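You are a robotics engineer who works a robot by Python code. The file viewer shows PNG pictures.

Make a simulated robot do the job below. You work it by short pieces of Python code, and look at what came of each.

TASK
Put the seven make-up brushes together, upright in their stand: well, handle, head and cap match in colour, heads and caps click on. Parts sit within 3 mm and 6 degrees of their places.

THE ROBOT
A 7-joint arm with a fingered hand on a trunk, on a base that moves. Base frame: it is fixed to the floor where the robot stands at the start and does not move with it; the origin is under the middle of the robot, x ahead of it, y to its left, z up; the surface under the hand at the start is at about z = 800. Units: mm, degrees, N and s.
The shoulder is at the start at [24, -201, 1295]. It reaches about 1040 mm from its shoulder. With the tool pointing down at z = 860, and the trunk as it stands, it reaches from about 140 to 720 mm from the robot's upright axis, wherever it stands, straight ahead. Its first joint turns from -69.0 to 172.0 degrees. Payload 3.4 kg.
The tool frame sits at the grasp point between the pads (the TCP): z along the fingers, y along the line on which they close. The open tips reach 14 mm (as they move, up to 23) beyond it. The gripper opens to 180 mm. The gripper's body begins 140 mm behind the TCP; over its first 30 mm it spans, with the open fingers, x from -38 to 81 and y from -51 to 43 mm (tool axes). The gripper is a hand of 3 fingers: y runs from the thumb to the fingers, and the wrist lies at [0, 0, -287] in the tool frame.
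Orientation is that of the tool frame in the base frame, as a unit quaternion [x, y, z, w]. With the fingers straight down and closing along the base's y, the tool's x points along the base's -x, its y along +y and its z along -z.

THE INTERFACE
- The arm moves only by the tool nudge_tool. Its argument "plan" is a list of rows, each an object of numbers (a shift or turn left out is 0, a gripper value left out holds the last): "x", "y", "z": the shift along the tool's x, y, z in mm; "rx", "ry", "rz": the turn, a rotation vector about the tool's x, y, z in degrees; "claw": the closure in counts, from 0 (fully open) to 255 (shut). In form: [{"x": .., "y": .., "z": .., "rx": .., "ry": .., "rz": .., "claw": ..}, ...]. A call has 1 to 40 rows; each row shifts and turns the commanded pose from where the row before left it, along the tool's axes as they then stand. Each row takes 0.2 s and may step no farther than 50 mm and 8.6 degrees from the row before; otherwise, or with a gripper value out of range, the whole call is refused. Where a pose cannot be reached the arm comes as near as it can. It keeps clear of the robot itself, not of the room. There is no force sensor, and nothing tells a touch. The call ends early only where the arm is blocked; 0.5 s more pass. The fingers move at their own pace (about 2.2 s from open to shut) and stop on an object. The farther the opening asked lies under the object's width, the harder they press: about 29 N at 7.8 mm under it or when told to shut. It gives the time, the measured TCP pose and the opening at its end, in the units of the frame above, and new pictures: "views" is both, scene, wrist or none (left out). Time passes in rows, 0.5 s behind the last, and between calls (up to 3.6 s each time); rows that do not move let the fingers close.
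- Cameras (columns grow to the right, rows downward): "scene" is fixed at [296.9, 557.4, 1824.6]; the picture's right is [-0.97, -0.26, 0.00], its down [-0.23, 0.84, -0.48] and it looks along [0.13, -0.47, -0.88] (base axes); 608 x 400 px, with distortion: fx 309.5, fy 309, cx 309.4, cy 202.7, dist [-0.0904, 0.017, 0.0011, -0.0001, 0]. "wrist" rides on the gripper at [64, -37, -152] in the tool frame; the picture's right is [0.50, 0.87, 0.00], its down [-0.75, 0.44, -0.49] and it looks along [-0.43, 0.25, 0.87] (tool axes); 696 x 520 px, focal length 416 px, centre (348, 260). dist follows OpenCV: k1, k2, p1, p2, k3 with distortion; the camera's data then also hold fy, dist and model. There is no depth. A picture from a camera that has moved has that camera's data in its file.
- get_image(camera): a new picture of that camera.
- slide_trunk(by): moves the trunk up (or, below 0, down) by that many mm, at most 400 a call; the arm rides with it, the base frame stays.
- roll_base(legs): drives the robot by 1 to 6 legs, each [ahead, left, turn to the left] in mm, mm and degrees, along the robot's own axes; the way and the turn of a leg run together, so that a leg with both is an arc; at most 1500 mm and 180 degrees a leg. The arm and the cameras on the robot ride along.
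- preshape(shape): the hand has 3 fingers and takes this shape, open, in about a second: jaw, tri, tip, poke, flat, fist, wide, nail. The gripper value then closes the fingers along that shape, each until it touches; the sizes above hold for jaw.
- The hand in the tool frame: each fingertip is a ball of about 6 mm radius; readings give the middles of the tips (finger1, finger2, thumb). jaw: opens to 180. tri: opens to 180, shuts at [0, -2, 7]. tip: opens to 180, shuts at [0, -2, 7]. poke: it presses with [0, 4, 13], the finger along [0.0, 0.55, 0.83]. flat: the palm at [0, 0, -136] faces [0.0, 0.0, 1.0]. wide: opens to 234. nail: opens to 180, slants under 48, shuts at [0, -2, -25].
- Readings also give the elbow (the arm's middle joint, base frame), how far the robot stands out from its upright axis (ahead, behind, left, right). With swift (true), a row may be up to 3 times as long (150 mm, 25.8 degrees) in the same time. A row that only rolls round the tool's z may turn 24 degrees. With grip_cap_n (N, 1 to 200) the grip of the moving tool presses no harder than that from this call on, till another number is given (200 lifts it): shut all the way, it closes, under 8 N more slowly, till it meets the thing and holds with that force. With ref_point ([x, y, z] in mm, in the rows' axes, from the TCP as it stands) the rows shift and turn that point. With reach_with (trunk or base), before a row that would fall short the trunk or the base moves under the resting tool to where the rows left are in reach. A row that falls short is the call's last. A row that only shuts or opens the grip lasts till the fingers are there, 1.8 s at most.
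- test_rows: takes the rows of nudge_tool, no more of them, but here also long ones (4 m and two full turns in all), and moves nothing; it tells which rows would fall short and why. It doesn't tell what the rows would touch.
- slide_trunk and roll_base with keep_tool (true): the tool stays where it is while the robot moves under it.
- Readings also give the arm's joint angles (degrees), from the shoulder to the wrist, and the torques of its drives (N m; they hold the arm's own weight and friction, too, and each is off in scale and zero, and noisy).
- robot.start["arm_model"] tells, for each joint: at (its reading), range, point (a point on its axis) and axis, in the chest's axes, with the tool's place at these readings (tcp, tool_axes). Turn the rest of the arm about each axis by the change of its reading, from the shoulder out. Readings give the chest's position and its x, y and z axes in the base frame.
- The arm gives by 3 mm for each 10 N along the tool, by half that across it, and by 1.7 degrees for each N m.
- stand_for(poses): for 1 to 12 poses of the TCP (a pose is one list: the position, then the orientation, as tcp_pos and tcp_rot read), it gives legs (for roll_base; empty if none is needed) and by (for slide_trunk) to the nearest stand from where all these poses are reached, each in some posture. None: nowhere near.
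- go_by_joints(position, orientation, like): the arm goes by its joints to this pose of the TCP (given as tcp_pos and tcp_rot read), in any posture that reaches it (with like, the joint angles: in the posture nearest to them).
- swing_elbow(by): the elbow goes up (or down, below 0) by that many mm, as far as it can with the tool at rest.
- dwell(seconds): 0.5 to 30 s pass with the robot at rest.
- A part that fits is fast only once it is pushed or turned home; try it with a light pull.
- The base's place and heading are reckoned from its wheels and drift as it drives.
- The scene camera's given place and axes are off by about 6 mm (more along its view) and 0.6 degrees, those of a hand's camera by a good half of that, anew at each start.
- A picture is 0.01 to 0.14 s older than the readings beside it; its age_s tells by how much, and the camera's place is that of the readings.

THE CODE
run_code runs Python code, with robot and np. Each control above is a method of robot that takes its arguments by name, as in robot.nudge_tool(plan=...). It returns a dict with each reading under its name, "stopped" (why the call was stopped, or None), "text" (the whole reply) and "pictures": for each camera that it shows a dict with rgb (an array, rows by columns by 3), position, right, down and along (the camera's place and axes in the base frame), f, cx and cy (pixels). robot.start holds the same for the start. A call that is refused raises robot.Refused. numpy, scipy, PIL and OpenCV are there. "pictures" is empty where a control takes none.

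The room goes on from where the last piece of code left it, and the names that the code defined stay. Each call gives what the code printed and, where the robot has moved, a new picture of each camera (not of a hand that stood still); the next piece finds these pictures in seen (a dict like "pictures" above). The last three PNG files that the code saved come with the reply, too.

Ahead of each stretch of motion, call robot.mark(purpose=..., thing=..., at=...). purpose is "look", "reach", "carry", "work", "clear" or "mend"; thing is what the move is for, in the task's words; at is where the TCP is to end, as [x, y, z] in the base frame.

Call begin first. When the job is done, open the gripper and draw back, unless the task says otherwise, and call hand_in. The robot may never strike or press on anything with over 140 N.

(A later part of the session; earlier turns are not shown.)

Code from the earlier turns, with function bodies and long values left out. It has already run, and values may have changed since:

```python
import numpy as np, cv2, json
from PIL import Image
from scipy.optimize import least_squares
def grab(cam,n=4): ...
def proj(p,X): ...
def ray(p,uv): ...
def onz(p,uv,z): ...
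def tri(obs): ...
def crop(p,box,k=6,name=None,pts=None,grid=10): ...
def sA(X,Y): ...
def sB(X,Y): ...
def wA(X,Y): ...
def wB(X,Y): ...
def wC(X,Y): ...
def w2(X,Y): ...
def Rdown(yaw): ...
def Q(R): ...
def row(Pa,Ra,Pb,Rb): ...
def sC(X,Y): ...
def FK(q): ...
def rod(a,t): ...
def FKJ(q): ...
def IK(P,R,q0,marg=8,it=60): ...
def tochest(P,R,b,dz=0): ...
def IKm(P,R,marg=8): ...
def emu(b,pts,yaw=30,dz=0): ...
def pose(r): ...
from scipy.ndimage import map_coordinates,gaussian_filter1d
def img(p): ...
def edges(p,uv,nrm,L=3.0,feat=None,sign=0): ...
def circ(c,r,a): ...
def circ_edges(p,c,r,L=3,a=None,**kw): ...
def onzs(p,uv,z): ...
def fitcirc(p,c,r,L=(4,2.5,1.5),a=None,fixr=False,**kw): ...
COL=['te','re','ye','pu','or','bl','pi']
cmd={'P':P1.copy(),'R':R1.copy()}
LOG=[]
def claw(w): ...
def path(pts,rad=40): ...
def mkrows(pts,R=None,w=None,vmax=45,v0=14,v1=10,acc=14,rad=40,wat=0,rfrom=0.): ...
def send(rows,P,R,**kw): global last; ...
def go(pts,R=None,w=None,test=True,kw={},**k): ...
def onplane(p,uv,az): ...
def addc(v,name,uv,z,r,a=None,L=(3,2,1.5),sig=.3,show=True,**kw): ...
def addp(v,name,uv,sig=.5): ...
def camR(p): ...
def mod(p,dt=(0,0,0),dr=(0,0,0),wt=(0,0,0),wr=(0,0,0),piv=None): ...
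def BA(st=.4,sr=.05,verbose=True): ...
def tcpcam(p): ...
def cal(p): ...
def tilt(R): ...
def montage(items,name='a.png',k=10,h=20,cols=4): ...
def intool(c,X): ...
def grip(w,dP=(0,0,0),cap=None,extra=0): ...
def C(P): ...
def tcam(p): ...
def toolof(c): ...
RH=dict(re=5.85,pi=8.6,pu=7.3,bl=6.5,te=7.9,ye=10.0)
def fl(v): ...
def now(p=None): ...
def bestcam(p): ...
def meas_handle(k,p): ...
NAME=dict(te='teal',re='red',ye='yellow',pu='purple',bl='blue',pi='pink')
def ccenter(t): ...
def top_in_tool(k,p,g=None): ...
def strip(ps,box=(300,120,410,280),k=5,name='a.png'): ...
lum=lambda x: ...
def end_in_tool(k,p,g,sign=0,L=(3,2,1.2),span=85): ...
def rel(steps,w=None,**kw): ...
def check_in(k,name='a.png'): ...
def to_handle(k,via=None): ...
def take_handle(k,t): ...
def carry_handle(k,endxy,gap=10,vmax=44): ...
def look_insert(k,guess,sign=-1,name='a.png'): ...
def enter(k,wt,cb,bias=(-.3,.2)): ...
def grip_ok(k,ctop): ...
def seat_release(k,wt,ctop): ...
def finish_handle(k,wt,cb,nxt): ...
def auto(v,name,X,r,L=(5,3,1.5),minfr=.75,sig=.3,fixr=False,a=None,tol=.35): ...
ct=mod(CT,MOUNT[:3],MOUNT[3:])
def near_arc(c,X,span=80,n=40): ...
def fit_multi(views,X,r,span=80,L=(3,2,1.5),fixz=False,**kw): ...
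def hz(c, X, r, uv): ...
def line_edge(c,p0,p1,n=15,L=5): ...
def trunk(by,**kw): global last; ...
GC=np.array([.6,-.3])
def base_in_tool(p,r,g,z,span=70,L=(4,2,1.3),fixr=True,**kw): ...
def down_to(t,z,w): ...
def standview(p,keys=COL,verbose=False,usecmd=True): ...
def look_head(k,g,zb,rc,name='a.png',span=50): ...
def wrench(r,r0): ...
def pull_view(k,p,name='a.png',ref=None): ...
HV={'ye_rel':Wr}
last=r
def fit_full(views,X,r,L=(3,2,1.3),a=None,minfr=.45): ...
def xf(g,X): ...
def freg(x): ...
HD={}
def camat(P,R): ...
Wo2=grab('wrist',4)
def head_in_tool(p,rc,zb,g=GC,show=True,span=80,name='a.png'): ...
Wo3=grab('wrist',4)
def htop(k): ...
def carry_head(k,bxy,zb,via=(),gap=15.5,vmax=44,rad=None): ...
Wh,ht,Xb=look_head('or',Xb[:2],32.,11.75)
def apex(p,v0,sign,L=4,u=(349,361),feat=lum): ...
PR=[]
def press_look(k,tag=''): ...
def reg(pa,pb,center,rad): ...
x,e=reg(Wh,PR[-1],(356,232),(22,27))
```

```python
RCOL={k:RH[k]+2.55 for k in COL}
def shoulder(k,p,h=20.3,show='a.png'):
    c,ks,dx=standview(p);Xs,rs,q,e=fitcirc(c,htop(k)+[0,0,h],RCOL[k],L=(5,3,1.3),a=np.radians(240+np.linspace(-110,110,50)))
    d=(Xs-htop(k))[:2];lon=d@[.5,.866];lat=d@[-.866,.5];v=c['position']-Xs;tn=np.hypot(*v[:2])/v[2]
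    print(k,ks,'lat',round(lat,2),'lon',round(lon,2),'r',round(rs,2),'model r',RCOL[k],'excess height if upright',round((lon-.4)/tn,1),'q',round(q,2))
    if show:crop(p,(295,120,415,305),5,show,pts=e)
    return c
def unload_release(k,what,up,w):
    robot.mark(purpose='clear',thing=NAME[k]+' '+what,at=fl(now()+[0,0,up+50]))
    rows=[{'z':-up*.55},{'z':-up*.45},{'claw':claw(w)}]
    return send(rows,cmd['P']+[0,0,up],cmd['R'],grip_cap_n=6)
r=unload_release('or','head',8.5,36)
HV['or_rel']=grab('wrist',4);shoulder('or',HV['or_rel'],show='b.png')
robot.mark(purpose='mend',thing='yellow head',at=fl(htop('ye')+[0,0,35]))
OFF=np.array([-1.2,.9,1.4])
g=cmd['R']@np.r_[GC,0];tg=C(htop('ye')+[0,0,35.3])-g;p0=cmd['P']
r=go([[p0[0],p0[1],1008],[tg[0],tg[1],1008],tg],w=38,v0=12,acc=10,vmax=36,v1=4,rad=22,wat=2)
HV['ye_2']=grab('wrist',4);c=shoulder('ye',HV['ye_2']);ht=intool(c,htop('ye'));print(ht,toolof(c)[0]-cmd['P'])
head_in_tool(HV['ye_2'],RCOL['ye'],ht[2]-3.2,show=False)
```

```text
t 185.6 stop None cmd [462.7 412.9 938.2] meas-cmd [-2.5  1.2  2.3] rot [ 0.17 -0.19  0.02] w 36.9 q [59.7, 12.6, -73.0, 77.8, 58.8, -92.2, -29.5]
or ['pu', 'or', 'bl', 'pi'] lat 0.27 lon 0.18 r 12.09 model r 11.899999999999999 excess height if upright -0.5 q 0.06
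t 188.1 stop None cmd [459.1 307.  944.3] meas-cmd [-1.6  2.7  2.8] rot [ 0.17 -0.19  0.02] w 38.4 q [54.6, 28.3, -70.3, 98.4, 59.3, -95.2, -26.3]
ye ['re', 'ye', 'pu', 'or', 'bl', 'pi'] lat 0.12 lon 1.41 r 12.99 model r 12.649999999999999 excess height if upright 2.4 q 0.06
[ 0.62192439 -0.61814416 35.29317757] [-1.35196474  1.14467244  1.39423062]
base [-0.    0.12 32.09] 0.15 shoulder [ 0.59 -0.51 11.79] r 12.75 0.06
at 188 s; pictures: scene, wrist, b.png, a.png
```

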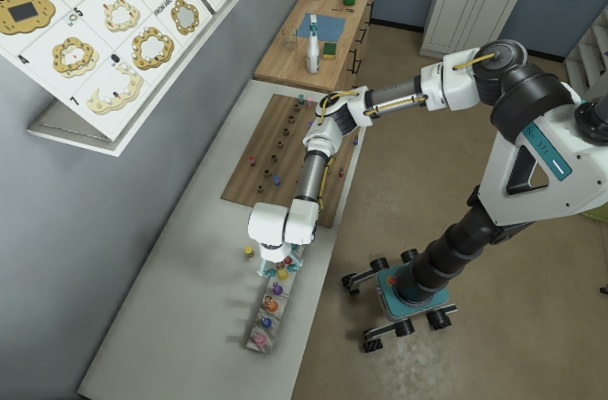

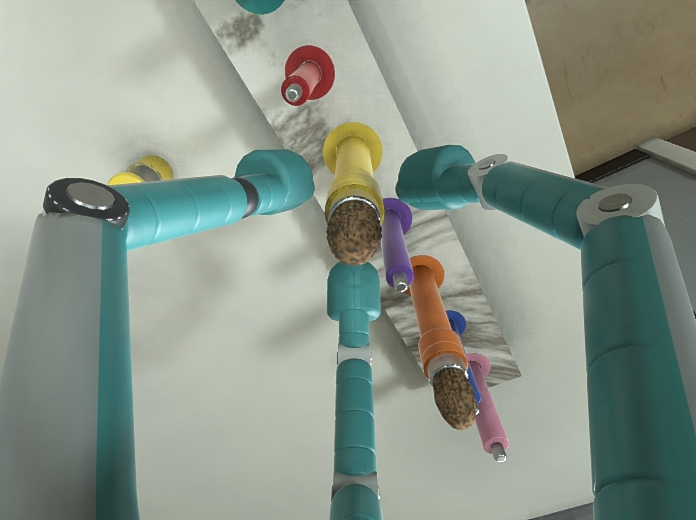

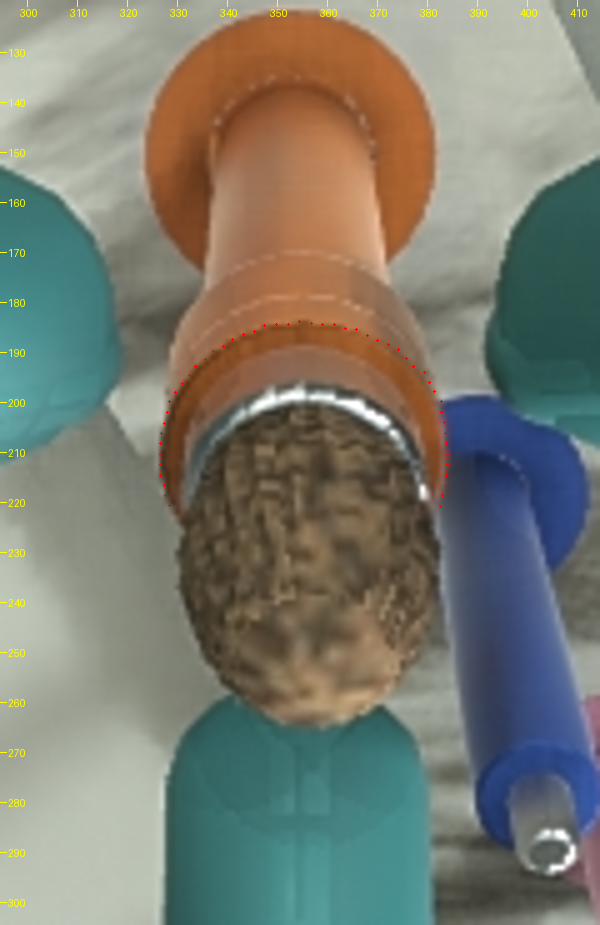

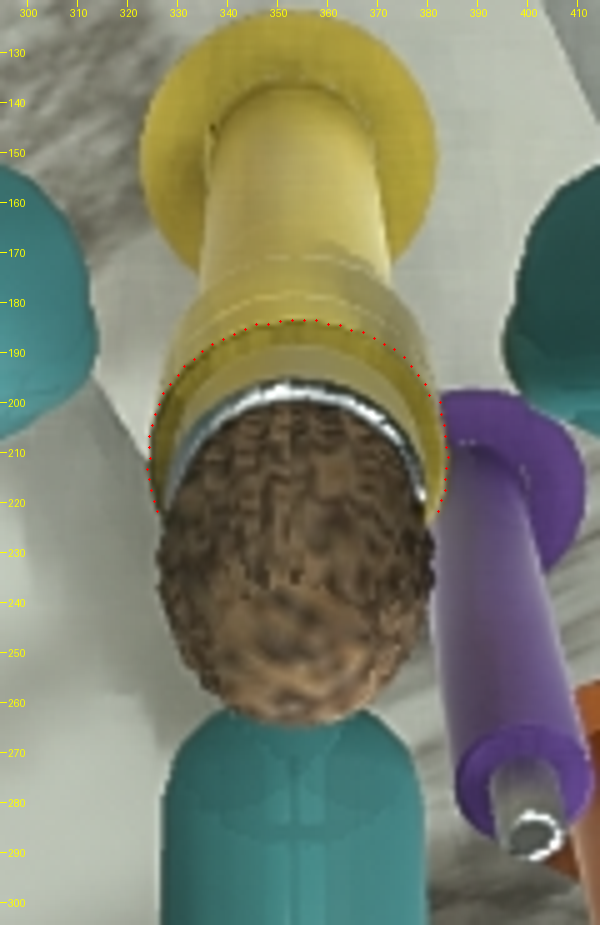

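```python
r0=last;PR=[]
r=grip(13.5,cap=6,extra=1);press_look('ye','light')
robot.mark(purpose='work',thing='yellow head',at=fl(htop('ye')+[0,0,30]))
rows=[{'claw':claw(9),'z':1.}]+[{'z':2.}]*5
r=send(rows,cmd['P']-[0,0,11],cmd['R'],grip_cap_n=18);press_look('ye','+11')
r=rel([[0,0,1.5],[0,0,1.5]]);press_look('ye','+14')
strip([HV['ye_2']]+PR,(305,130,405,285),4)
```

```text
t 189.2 stop None cmd [459.1 307.  944.3] meas-cmd [-1.8  2.7  2.5] rot [ 0.17 -0.19  0.02] w 19.5 q [54.6, 28.3, -70.4, 98.4, 59.4, -95.1, -26.3]
tips [[13.6, 7.8, 6.3], [-12.0, 7.2, 7.8], [-0.6, -14.9, 7.5]]
light top in tool [ 0.55 -0.67 34.86] give [-1.43  1.13  0.96] F [-0.4 -0.3  0.6] w 19.5 tips (array([ 1. , -0.1]), np.float64(14.9)) [6.3 7.8 7.5] 6
t 190.8 stop None cmd [459.1 307.  933.3] meas-cmd [-1.9  2.3  8.7] rot [ 0.2  -0.3   0.02] w 19.6 q [54.3, 28.2, -70.5, 97.8, 58.8, -94.4, -26.7]
+11 top in tool [ 1.39 -0.75 30.06] give [-0.83  1.55  7.16] F [-0.3 -1.2 11.3] w 19.6 tips (array([1.1, 0.8]), np.float64(13.8)) [6.  5.8 6.4] 5
t 191.4 stop None cmd [459.1 307.  930.3] meas-cmd [-1.6  2.6 11.3] rot [ 0.42 -0.24  0.02] w 19.6 q [54.2, 28.2, -70.5, 97.6, 58.8, -94.2, -26.9]
+14 top in tool [ 1.93 -0.83 29.73] give [-0.43  1.84  9.84] F [ 0.2 -0.7 15.4] w 19.6 tips (array([1.1, 0.8]), np.float64(13.8)) [6.  5.8 6.4] 4
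at 191 s; pictures: scene, wrist, a.png
```

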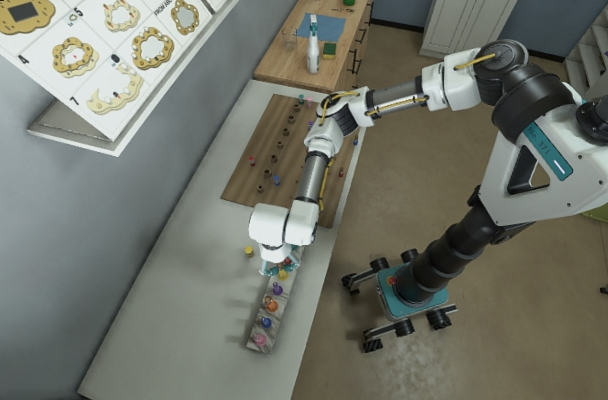

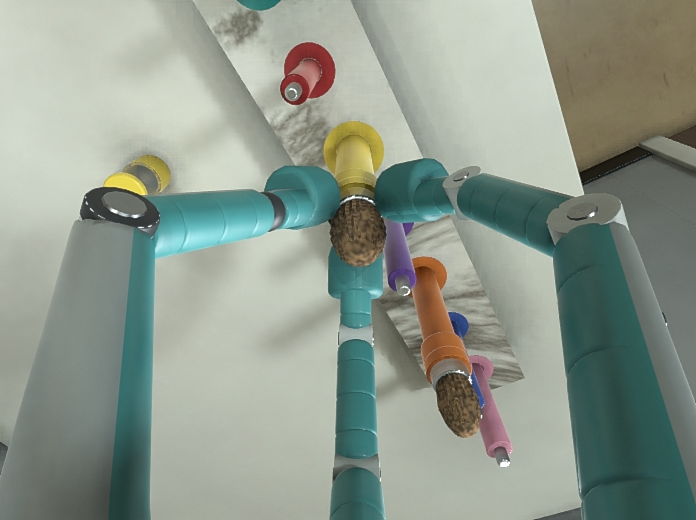

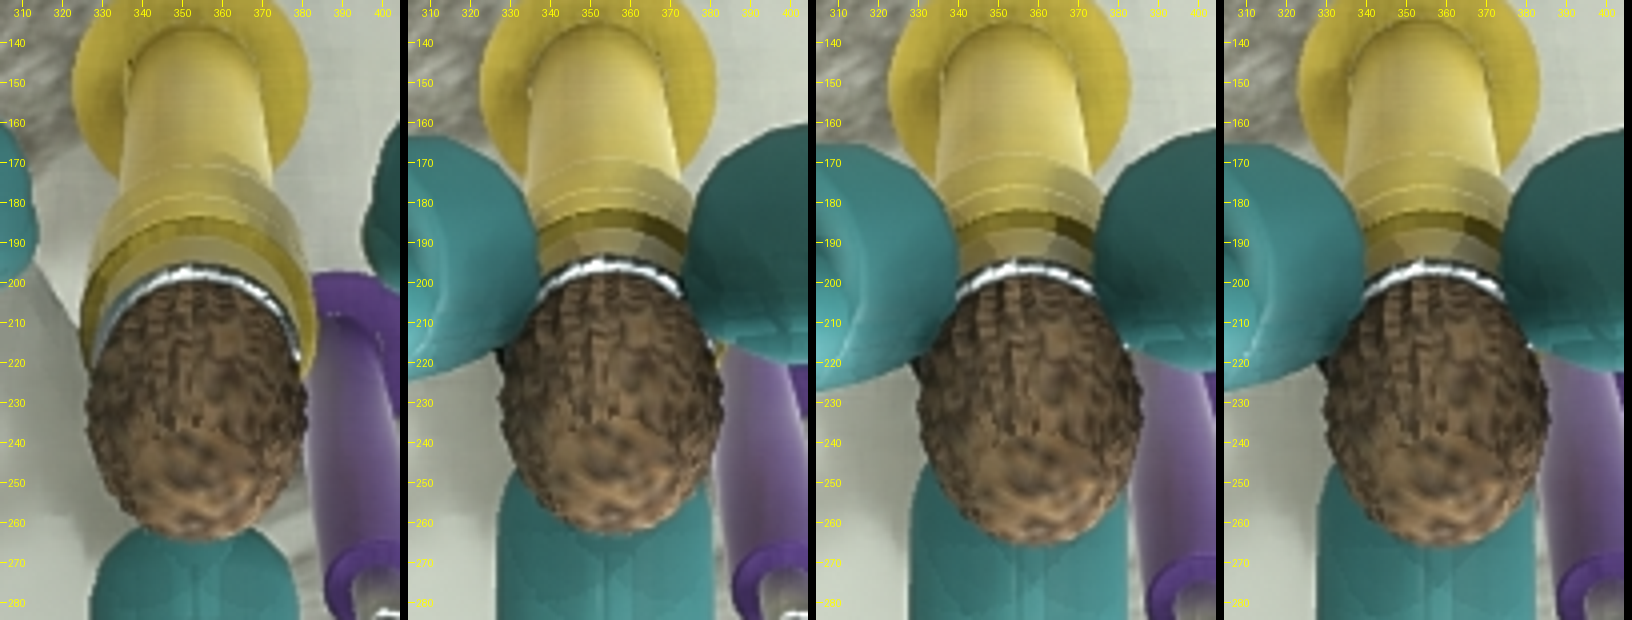

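```python
r=unload_release('ye','head',8,37)
HV['ye_rel2']=grab('wrist',4);shoulder('ye',HV['ye_rel2'],show='b.png')
YAW=28.6
def to_head(k,via,zh=92):
    robot.mark(purpose='reach',thing=NAME[k]+' head',at=fl(HD[k]+[0,0,32]))
    R=Rdown(YAW);tg=C(HD[k]+[0,0,zh])-R@np.r_[GC,0];p0=cmd['P']
    pts=[[p0[0],p0[1],1010]]+[C(v) for v in via]+[tg+[0,0,22],tg]
    r=go(pts,R,w=2*RCOL[k]+20,v0=14,acc=14,vmax=48,v1=8,rad=[22]+[90]*len(via)+[20],wat=3)
    p=grab('wrist',4);HV[k+'_hov']=p;c=bestcam(p)
    X,r_,q,E=fit_multi([c],HD[k],RCOL[k]-.15,fixz=True,span=85,L=(8,5,3,1.5));t=intool(c,X)
    X2,r2,q2,E2=fit_multi([c],X+[0,0,20.3],RCOL[k],fixz=True,span=110,L=(3,2,1.3))
    print(k,'base',X.round(1),'r',round(r_,2),'shoulder',X2.round(1),round(r2,2),'model',RCOL[k],'in tool',t.round(2),intool(c,X2).round(2))
    montage([(p,proj(c,X+[0,0,20])[0],np.r_[E[0],E2[0]])],k=8,h=45);return (t+intool(c,X2)+[0,0,20.3])/2
t=to_head('re',[[480,120,990],[430,-70,935]])
```

```text
t 193.0 stop None cmd [459.1 307.  938.3] meas-cmd [-2.6  1.9  1.6] rot [ 0.17 -0.19 -0.09] w 36.3 q [54.2, 28.3, -70.5, 98.1, 58.9, -94.6, -26.5]
ye ['re', 'ye', 'pu', 'or', 'bl'] lat 0.04 lon -0.73 r 12.68 model r 12.649999999999999 excess height if upright -2.6 q 0.06
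t 196.6 stop None cmd [ 362.  -139.4  899.2] meas-cmd [-2.   2.2  1.1] rot [ 0.03 -0.11 -0.11] w 36.8 q [18.8, 95.6, -71.8, 136.3, 49.2, -52.2, -31.5]
re base [ 362.7 -139.3  808.6] r 8.57 shoulder [ 362.5 -139.6  828.9] 8.54 model 8.399999999999999 in tool [-0.34 -1.3  91.29] [-0.04 -1.48 70.99]
at 197 s; pictures: scene, wrist, b.png, a.png
```

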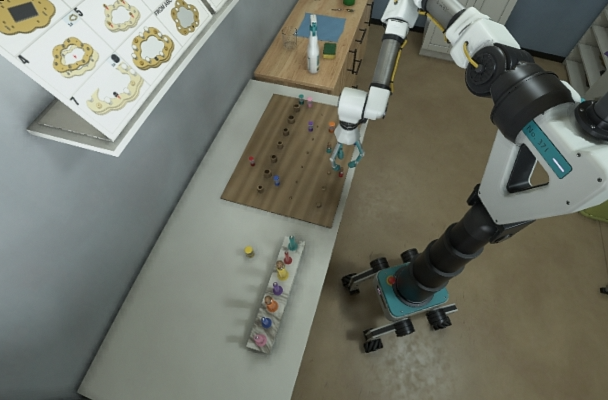

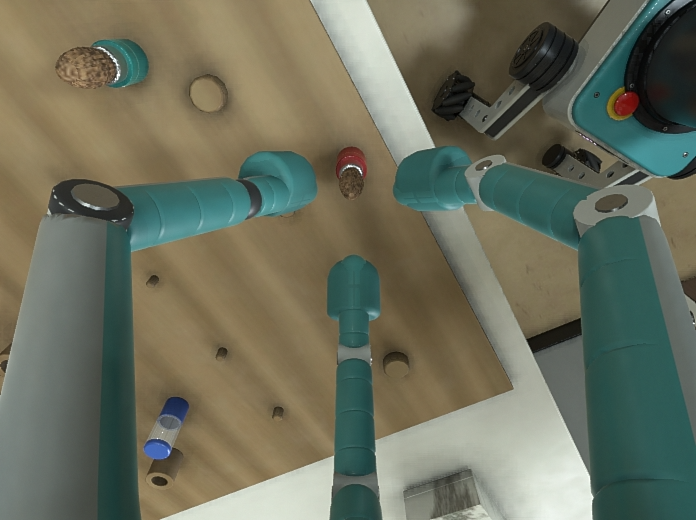

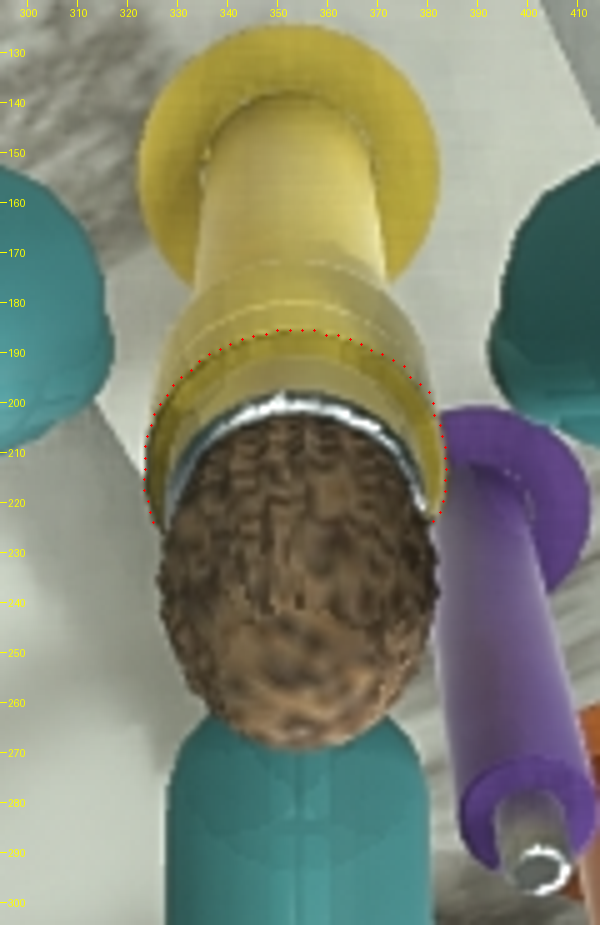

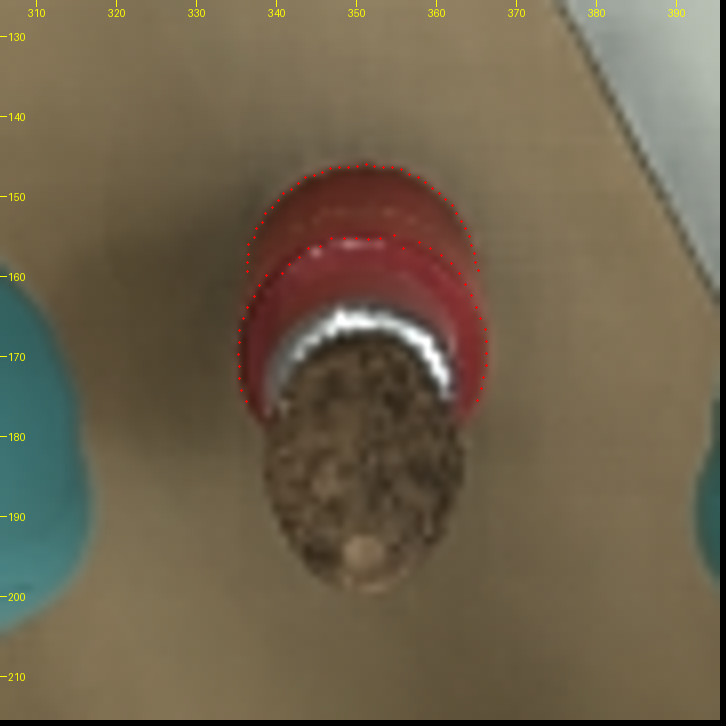

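```python
ZB=32.3
def take_head(k,t):
    df=2*(RCOL[k]-1.9)
    r=down_to(t,ZB,df+15)
    p=grab('wrist',4);zc=intool(cal(p),HD[k])[2];zr=last['tcp_pos'][2]-.8-HD[k][2];z=(zc+zr+2*ZB)/4
    print('z by camera',round(zc,1),'by reading',round(zr,1))
    Xb,Xs,rs=head_in_tool(p,RCOL[k],z,show=False)
    d=np.r_[(Xb[:2]+Xs[:2])/2-GC,z-ZB];print('offset',d.round(2))
    assert np.abs(d).max()<3
    if np.abs(d).max()<.8: d=np.zeros(3);zb=z
    else: zb=ZB
    r=grip(df-7.5,cmd['R']@d,cap=6,extra=1);print(ccenter(r['fingertips']))
    p2=grab('wrist',4);Xb,Xs,rs=head_in_tool(p2,RCOL[k],zb,span=45,show=False)
    strip([p,p2],(305,145,405,285),6);HV[k+'_pre']=p;HV[k+'_g']=p2
    return Xb,zb
RCOL['re']=8.5
Xb,zb=take_head('re',t)
```

```text
t 198.2 stop None cmd [ 363.2 -139.9  840.2] meas-cmd [-1.   2.1  1.7] rot [ 0.03 -0.11 -0.11] w 29.6 q [16.0, 88.6, -74.0, 128.7, 43.6, -50.0, -30.3]
z by camera 32.4 by reading 32.5
base [ 0.86 -0.17 32.36] 0.05 shoulder [ 1.24 -0.4  12.06] r 8.44 0.14
offset [0.45 0.02 0.06]
t 199.2 stop None cmd [ 363.2 -139.9  840.2] meas-cmd [-1.1  2.2  1.7] rot [ 0.03 -0.11 -0.11] w 12.9 q [16.0, 88.6, -74.0, 128.7, 43.6, -50.0, -30.2]
tips [[9.1, 4.8, 7.4], [-9.9, 5.2, 6.2], [-0.4, -10.7, 6.2]]
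(array([-0.5,  0. ]), np.float64(10.7))
base [ 0.4  -0.82 32.36] 0.08 shoulder [-0.47 -1.49 12.06] r 8.95 0.21
at 199 s; pictures: scene, wrist, a.png
```

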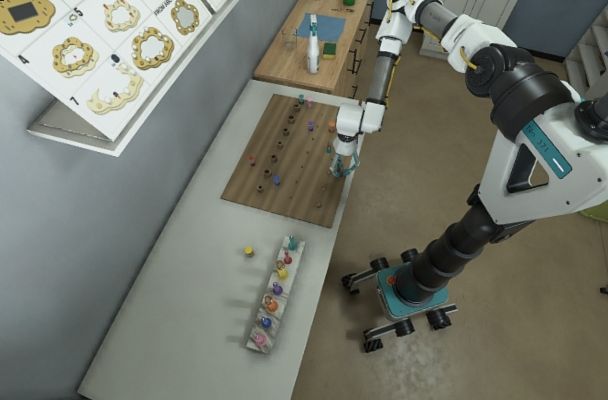

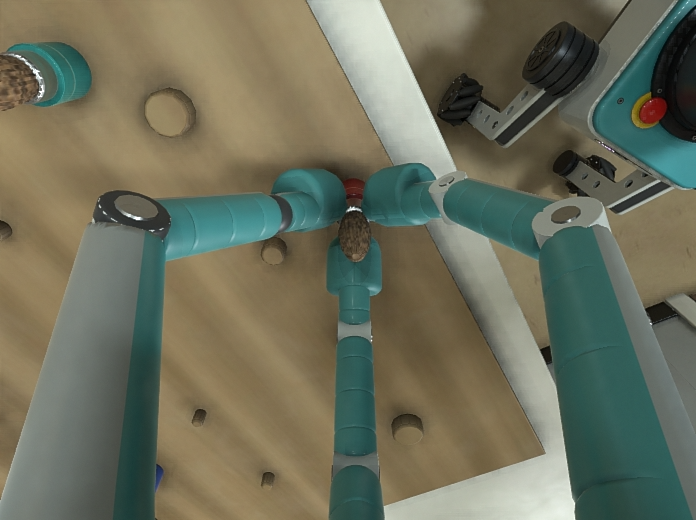

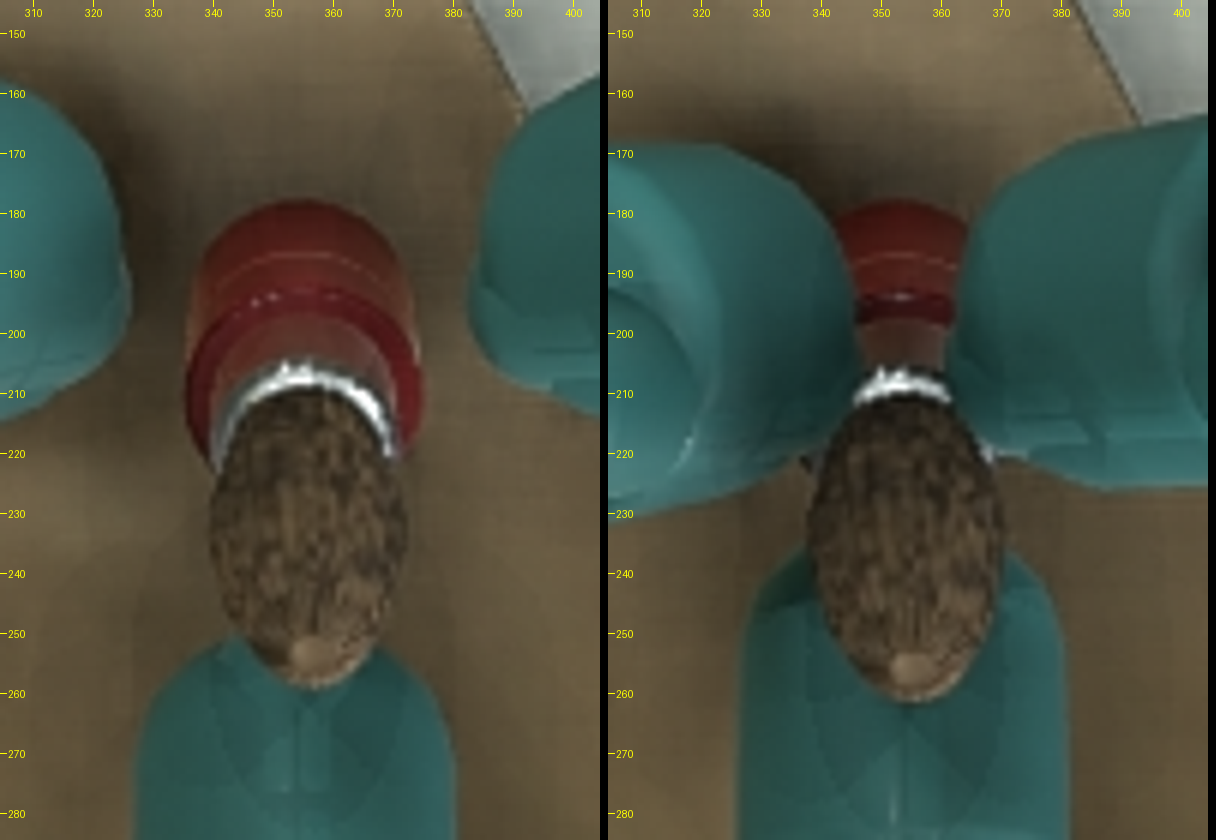

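```python
def hover_head(k,g,zb):
    global r0
    p,ht,Xb=look_head(k,g,zb,RCOL[k]-.15,name='b.png',span=45);r0=last
    Xt,rr,q,e=base_in_tool(p,RH[k],ht[:2],ht[2],span=45,L=(2.5,1.5,1.2));print('top edge',Xt.round(2),round(q,2))
    Xb2,rr,q,e2=base_in_tool(p,RCOL[k]-.15,g,zb,span=45,L=(3,2,1.3))
    im=Image.new('RGB',(1700,840));bx=(325,145,385,205);im.paste(crop(p,bx,14),(0,0));im.paste(crop(p,bx,14,pts=np.r_[e,e2]),(850,0));im.save('a.png')
    HV[k+'_h']=p;return ht,Xt,Xb
p0=now()
r=carry_head('re',Xb[:2],zb,via=[[p0[0],p0[1],895],[450,-50,935],[470,130,985]],rad=[30,80,80,28])
ht,Xt,Xb=hover_head('re',Xb[:2],zb)
```

```text
t 203.3 stop None cmd [457.4 255.6 956.9] meas-cmd [-1.4  2.   2.3] rot [-0.11 -0.03 -0.11] w 12.5 q [52.2, 35.5, -67.7, 106.8, 60.4, -96.8, -24.6]
wells ['te', 're', 'pu', 'or'] tool-cmd [-0.81  0.66  2.05] tilt [ 0.01 -0.03] handle top in tool [ 0.63 -0.4  48.51] base [ 1.3  -1.74 32.36] 0.11 diff [-0.67  1.34 16.15] [[8.2, 4.6, 6.2], [-9.6, 5.1, 5.7], [0.0, -10.1, 6.1]]
top edge [ 0.78  0.18 48.51] 0.17
at 203 s; pictures: scene, wrist, b.png, a.png
```

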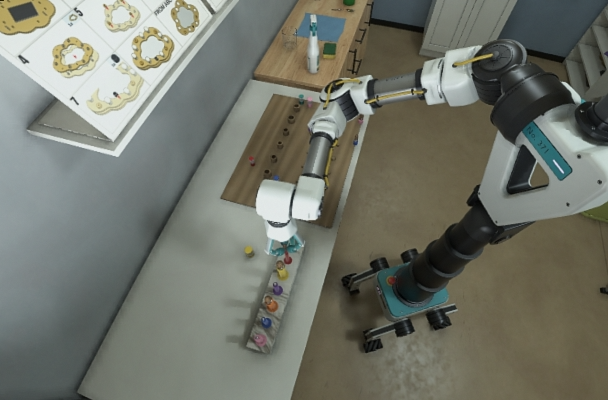

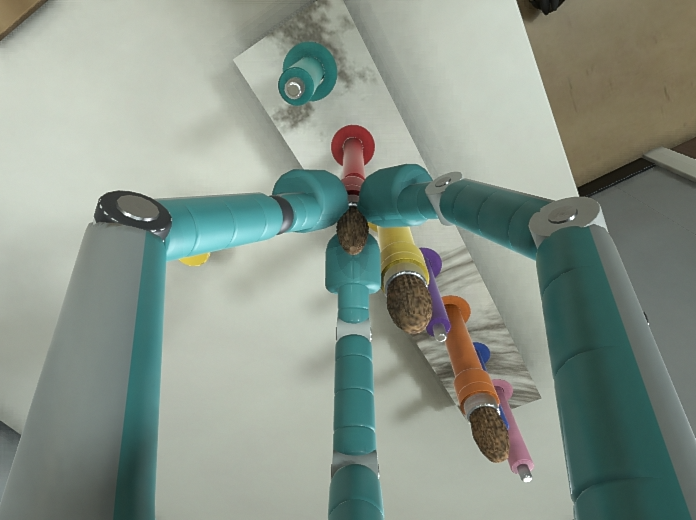

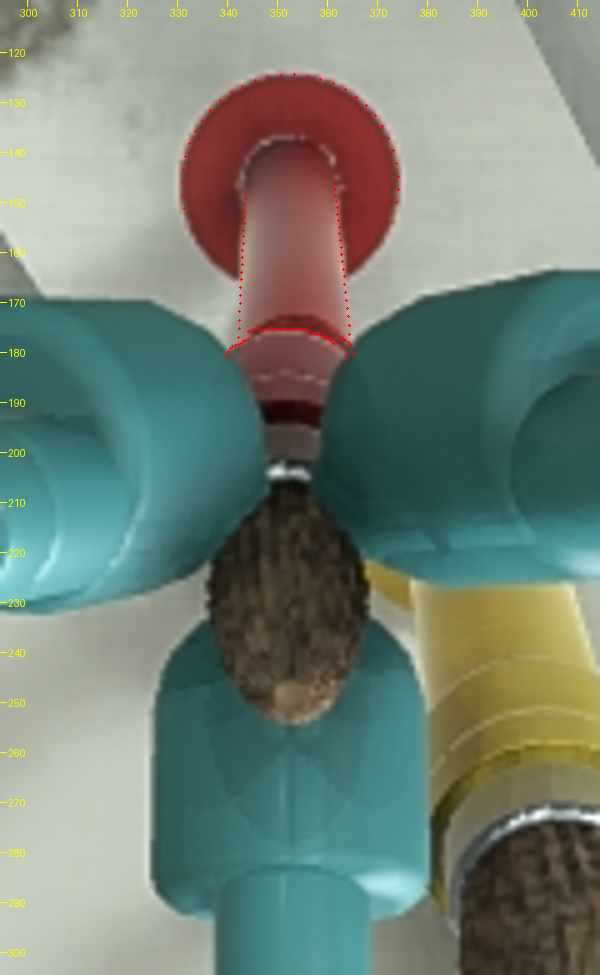

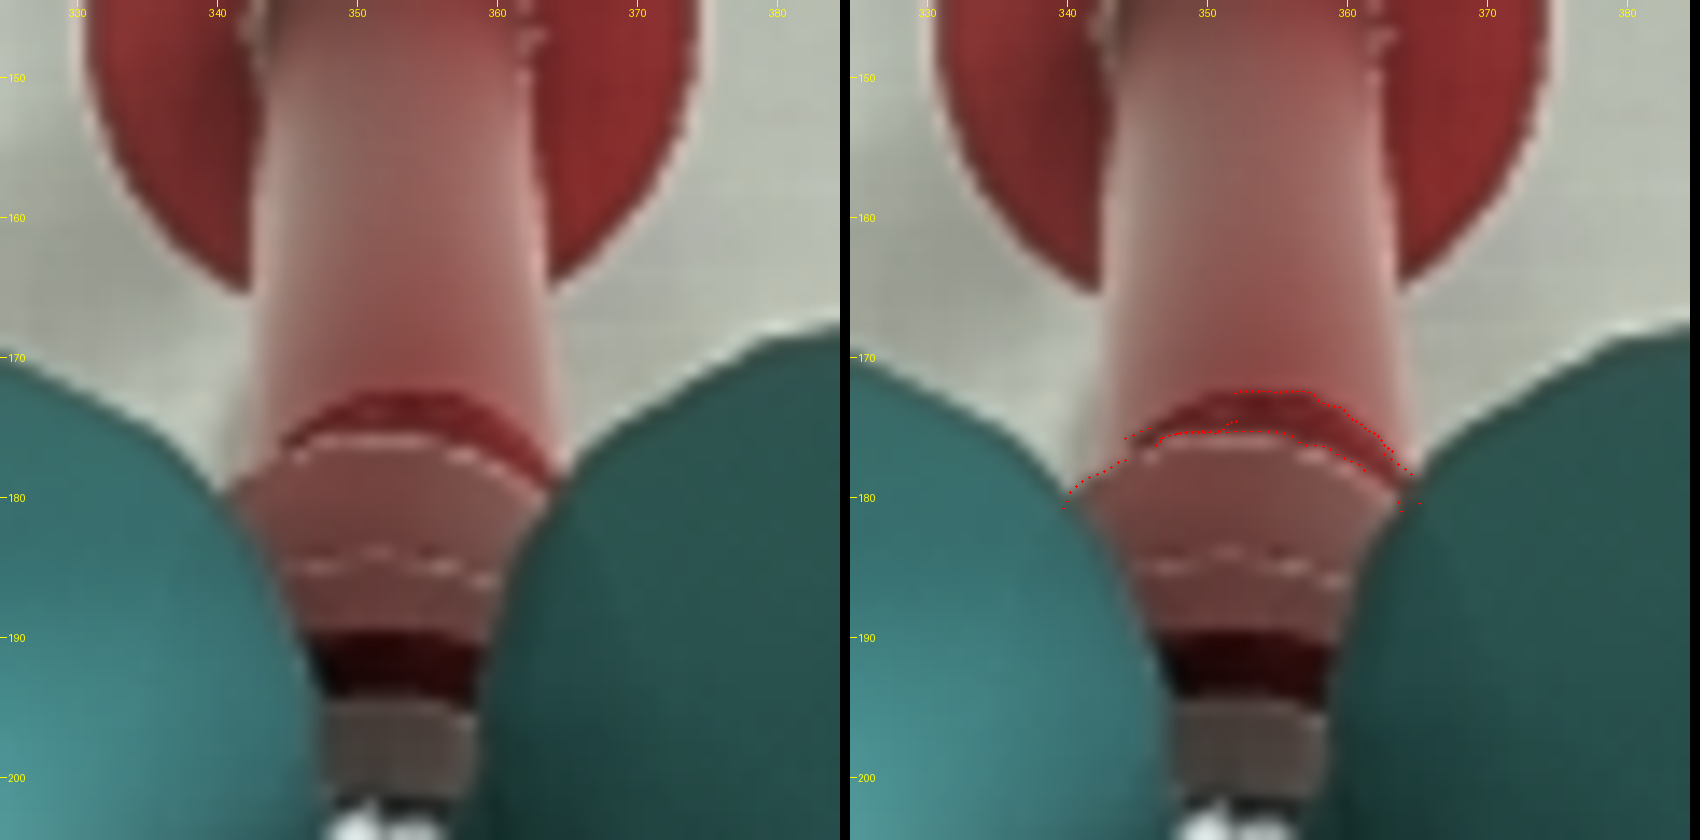

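```python
for p in (HV['re_g'],HV['re_h']):
    x,e=reg(HV['re_pre'],p,(355,235),(13,21));print(x[:2].round(2),(x[2:4]*100).round(2),round(e,2))
# joint estimate of height and lean from apex rows of base, shoulder and tip
def apexes(p,vb,vs_,vt,u):
    return np.array([apex(p,vb,0,2.5,(u-3,u+3),None),apex(p,vs_,-1,3,(u-3,u+3)),apex(p,vt,0,4,(u-2,u+4),None)])
A0=apexes(HV['re_pre'],178,192.5,259,354.5);A1=apexes(HV['re_h'],175.3,189.5,254.5,352);print(A0,A1,A1-A0)
e_=np.array([.866,-.5,0]);
def vv(lon,z): return proj(ct,e_*lon+[0,0,z])[0,1]
M=np.array([[vv(l+1,z)-vv(l,z),vv(l,z+1)-vv(l,z),(vv(l+1,z)-vv(l,z))*(z-7)/57.3] for l,z in [(9,32),(9,12),(-3,-23)]]);print(M.round(2))
for dz in (0,2,3,4,5):
    s_=np.linalg.lstsq(M[:,[0,2]],A1-A0-M[:,1]*dz,rcond=None);print(dz,'shift at grip, tilt',s_[0].round(2),'base shift',round(s_[0][0]+s_[0][1]*25/57.3,2),s_[1].round(2))
```

```text
[-1.67  2.06] [1.32 3.8 ] 0.39
[-4.23 -4.18] [-5.25 -2.76] 0.63
[177.8 193.7 258.9] [175.4 189.5 254.4] [-2.4 -4.2 -4.5]
[[-2.13 -0.69 -0.93]
 [-2.3  -0.84 -0.2 ]
 [-2.46 -1.37  1.29]]
0 shift at grip, tilt [ 1.6 -0.6] base shift 1.34 [0.66]
2 shift at grip, tilt [ 0.77 -0.1 ] base shift 0.73 [0.94]
3 shift at grip, tilt [0.35 0.15] base shift 0.42 [1.11]
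4 shift at grip, tilt [-0.06  0.41] base shift 0.12 [1.28]
5 shift at grip, tilt [-0.48  0.66] base shift -0.19 [1.47]
at 203 s; pictures: none, as the robot has not moved
```

```python
PR=[]
r=rel([[.3,1.3,.8],[0,0,2],[0,0,2.5],[0,0,2.5],[0,0,2]]);press_look('re','on stud')
strip([HV['re_h']]+PR,(305,130,405,285),6)
```

```text
t 204.7 stop None cmd [456.5 256.6 947.1] meas-cmd [-1.4  2.7  4.5] rot [ 0.06 -0.22 -0.11] w 12.6 q [51.7, 35.2, -68.1, 106.2, 59.6, -96.1, -24.7]
on stud top in tool [ 0.36 -2.23 41.05] give [-1.    1.14  4.38] F [0.2 0.6 3.9] w 12.6 tips (array([-0.3, -0.3]), np.float64(9.8)) [6.2 5.6 6.1] 5
at 205 s; pictures: scene, wrist, a.png
```

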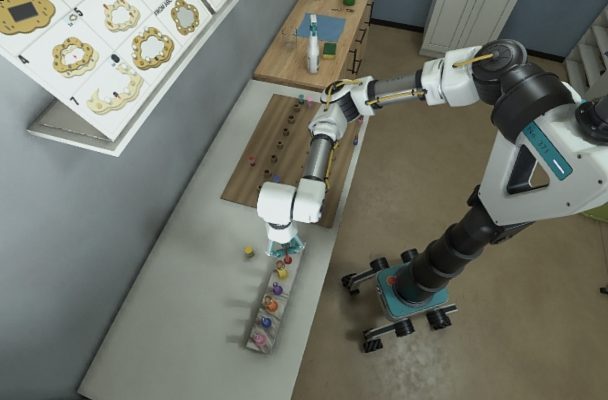

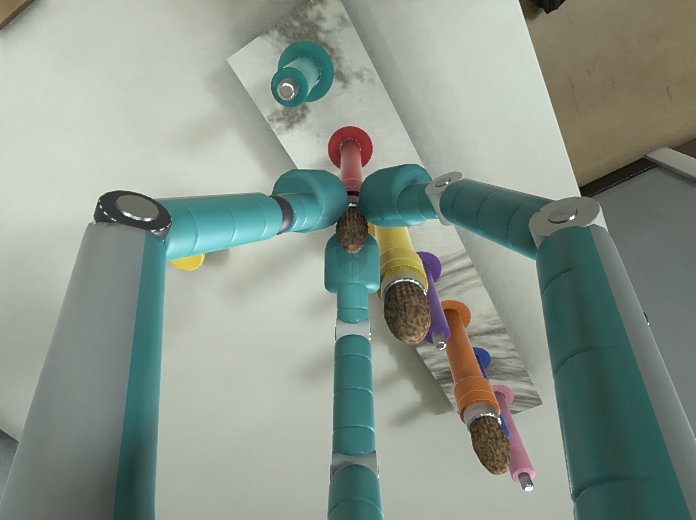

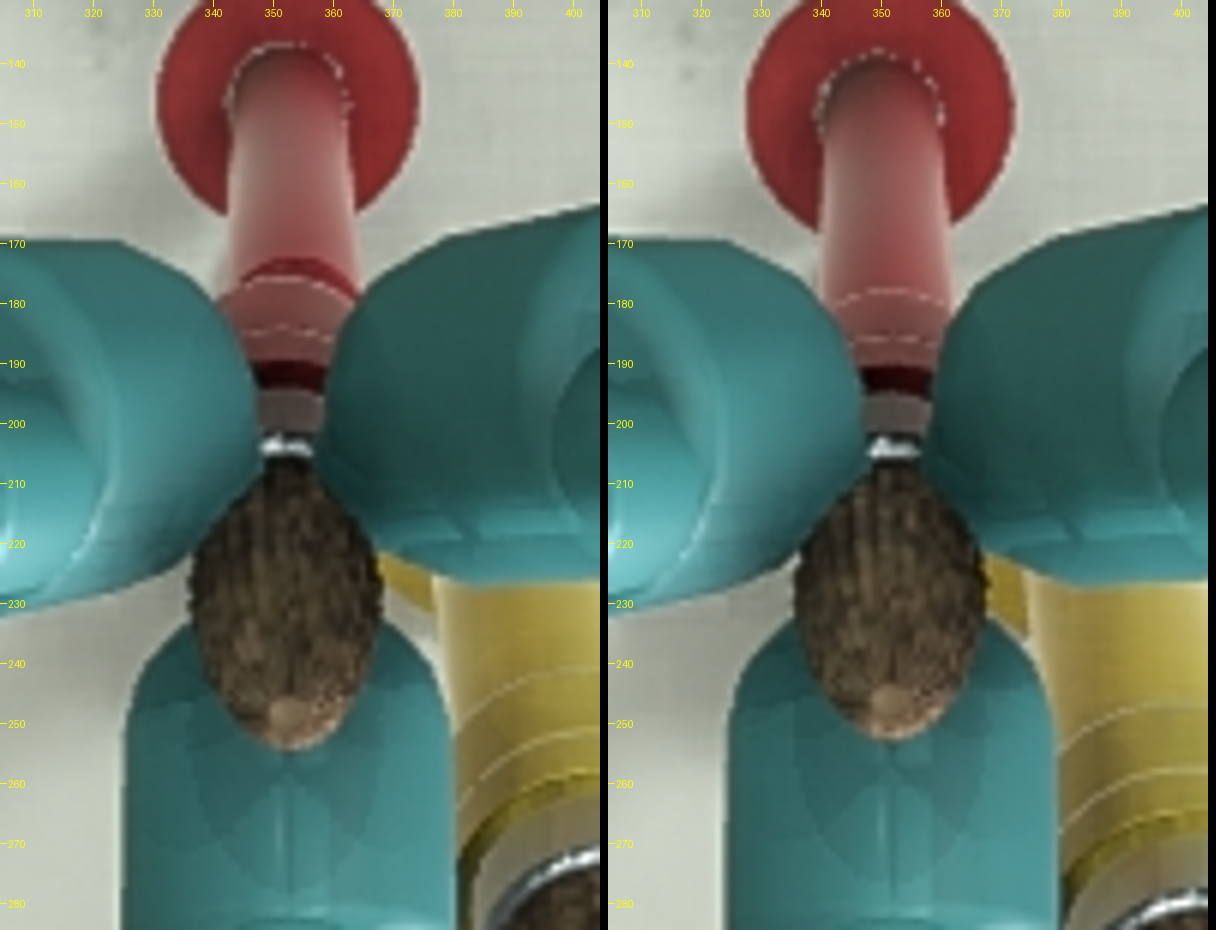

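```python
def press(k,dz,w=None,cap=None,xy=(0,0),tag=''):
    n=int(np.ceil(dz/2.3));rows=[{'z':dz/n,'x':xy[0]/n,'y':xy[1]/n} for i in range(n)]
    if w is not None: rows=[{'claw':claw(w)}]+rows
    r=send(rows,cmd['P']+cmd['R']@np.r_[xy,dz],cmd['R'],**({'grip_cap_n':cap} if cap else {}));return press_look(k,tag)
robot.mark(purpose='work',thing='red head',at=fl(htop('re')+[0,0,31]))
press('re',11,w=1,cap=18,xy=(0,-.6),tag='+11')
p,ht=press('re',3,tag='+14')
strip(PR,(305,130,405,285),5)
```

```text
t 206.2 stop None cmd [456.8 256.1 936.1] meas-cmd [-2.   2.6  9.7] rot [ 0.2  -0.3  -0.11] w 12.9 q [51.2, 35.0, -68.4, 105.5, 58.9, -95.2, -25.2]
+11 top in tool [ 0.86 -2.6  34.36] give [-1.16  2.12  8.71] F [-0.7 -1.5 13.9] w 12.9 tips (array([-1.2,  0.3]), np.float64(8.6)) [4.4 5.5 6.4] 5
t 206.9 stop None cmd [456.8 256.1 933.1] meas-cmd [-0.6  3.8 12.5] rot [ 0.22 -0.42 -0.11] w 13.3 q [51.2, 35.0, -68.4, 105.3, 58.7, -95.0, -25.4]
+14 top in tool [ 1.29 -2.45 34.2 ] give [-0.85  2.16 11.54] F [-0.8 -0.8 19.5] w 13.3 tips (array([-1.2,  0.1]), np.float64(8.7)) [4.4 5.5 4.6] 5
at 207 s; pictures: scene, wrist, a.png
```

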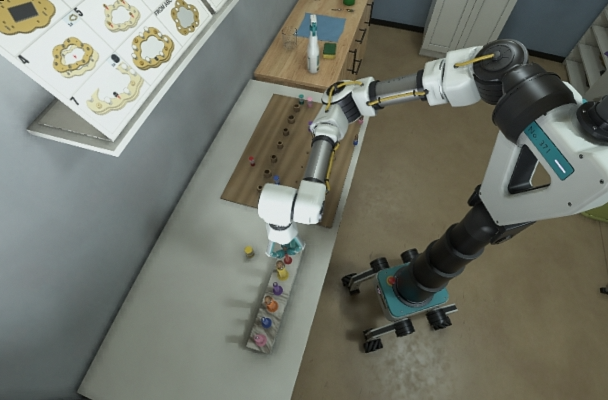

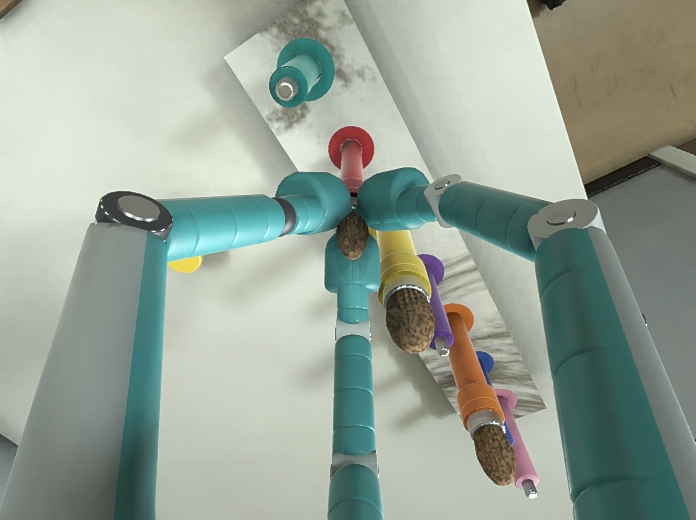

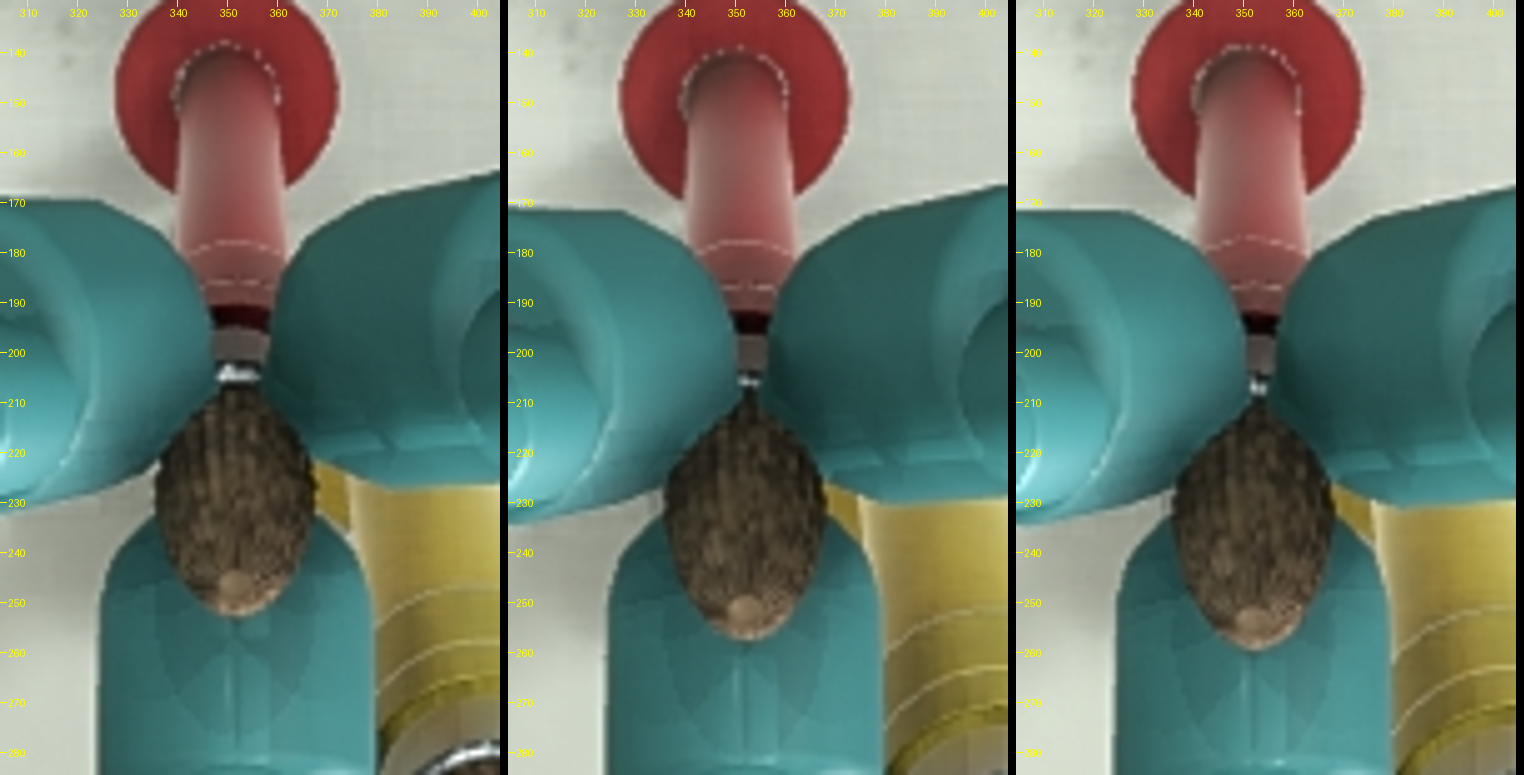

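```python
r=unload_release('re','head',9.5,30)
HV['re_rel']=grab('wrist',4);c=shoulder('re',HV['re_rel'],show='b.png')
def side_check(c,keys,name='a.png',k=8):
    it=[]
    for j in keys:
        a=near_arc(c,htop(j),90,13)
        pts=np.concatenate([proj(c,circ(htop(j)+[0,0,h],RCOL[j],a)) for h in (0,20.3)])
        it.append((c,proj(c,htop(j)+[0,0,8])[0],pts))
    montage(it,name,k=k,h=32,cols=3)
side_check(c,['re','ye','or'])
```

```text
t 208.7 stop None cmd [456.8 256.1 942.6] meas-cmd [-2.5  2.3  1.7] rot [-0.11 -0.03 -0.11] w 30.1 q [51.2, 35.2, -68.3, 105.7, 59.1, -95.5, -25.1]
re ['te', 're', 'pu', 'bl'] lat 0.06 lon -0.19 r 8.39 model r 8.5 excess height if upright -1.4 q 0.04
at 209 s; pictures: scene, wrist, b.png, a.png
```

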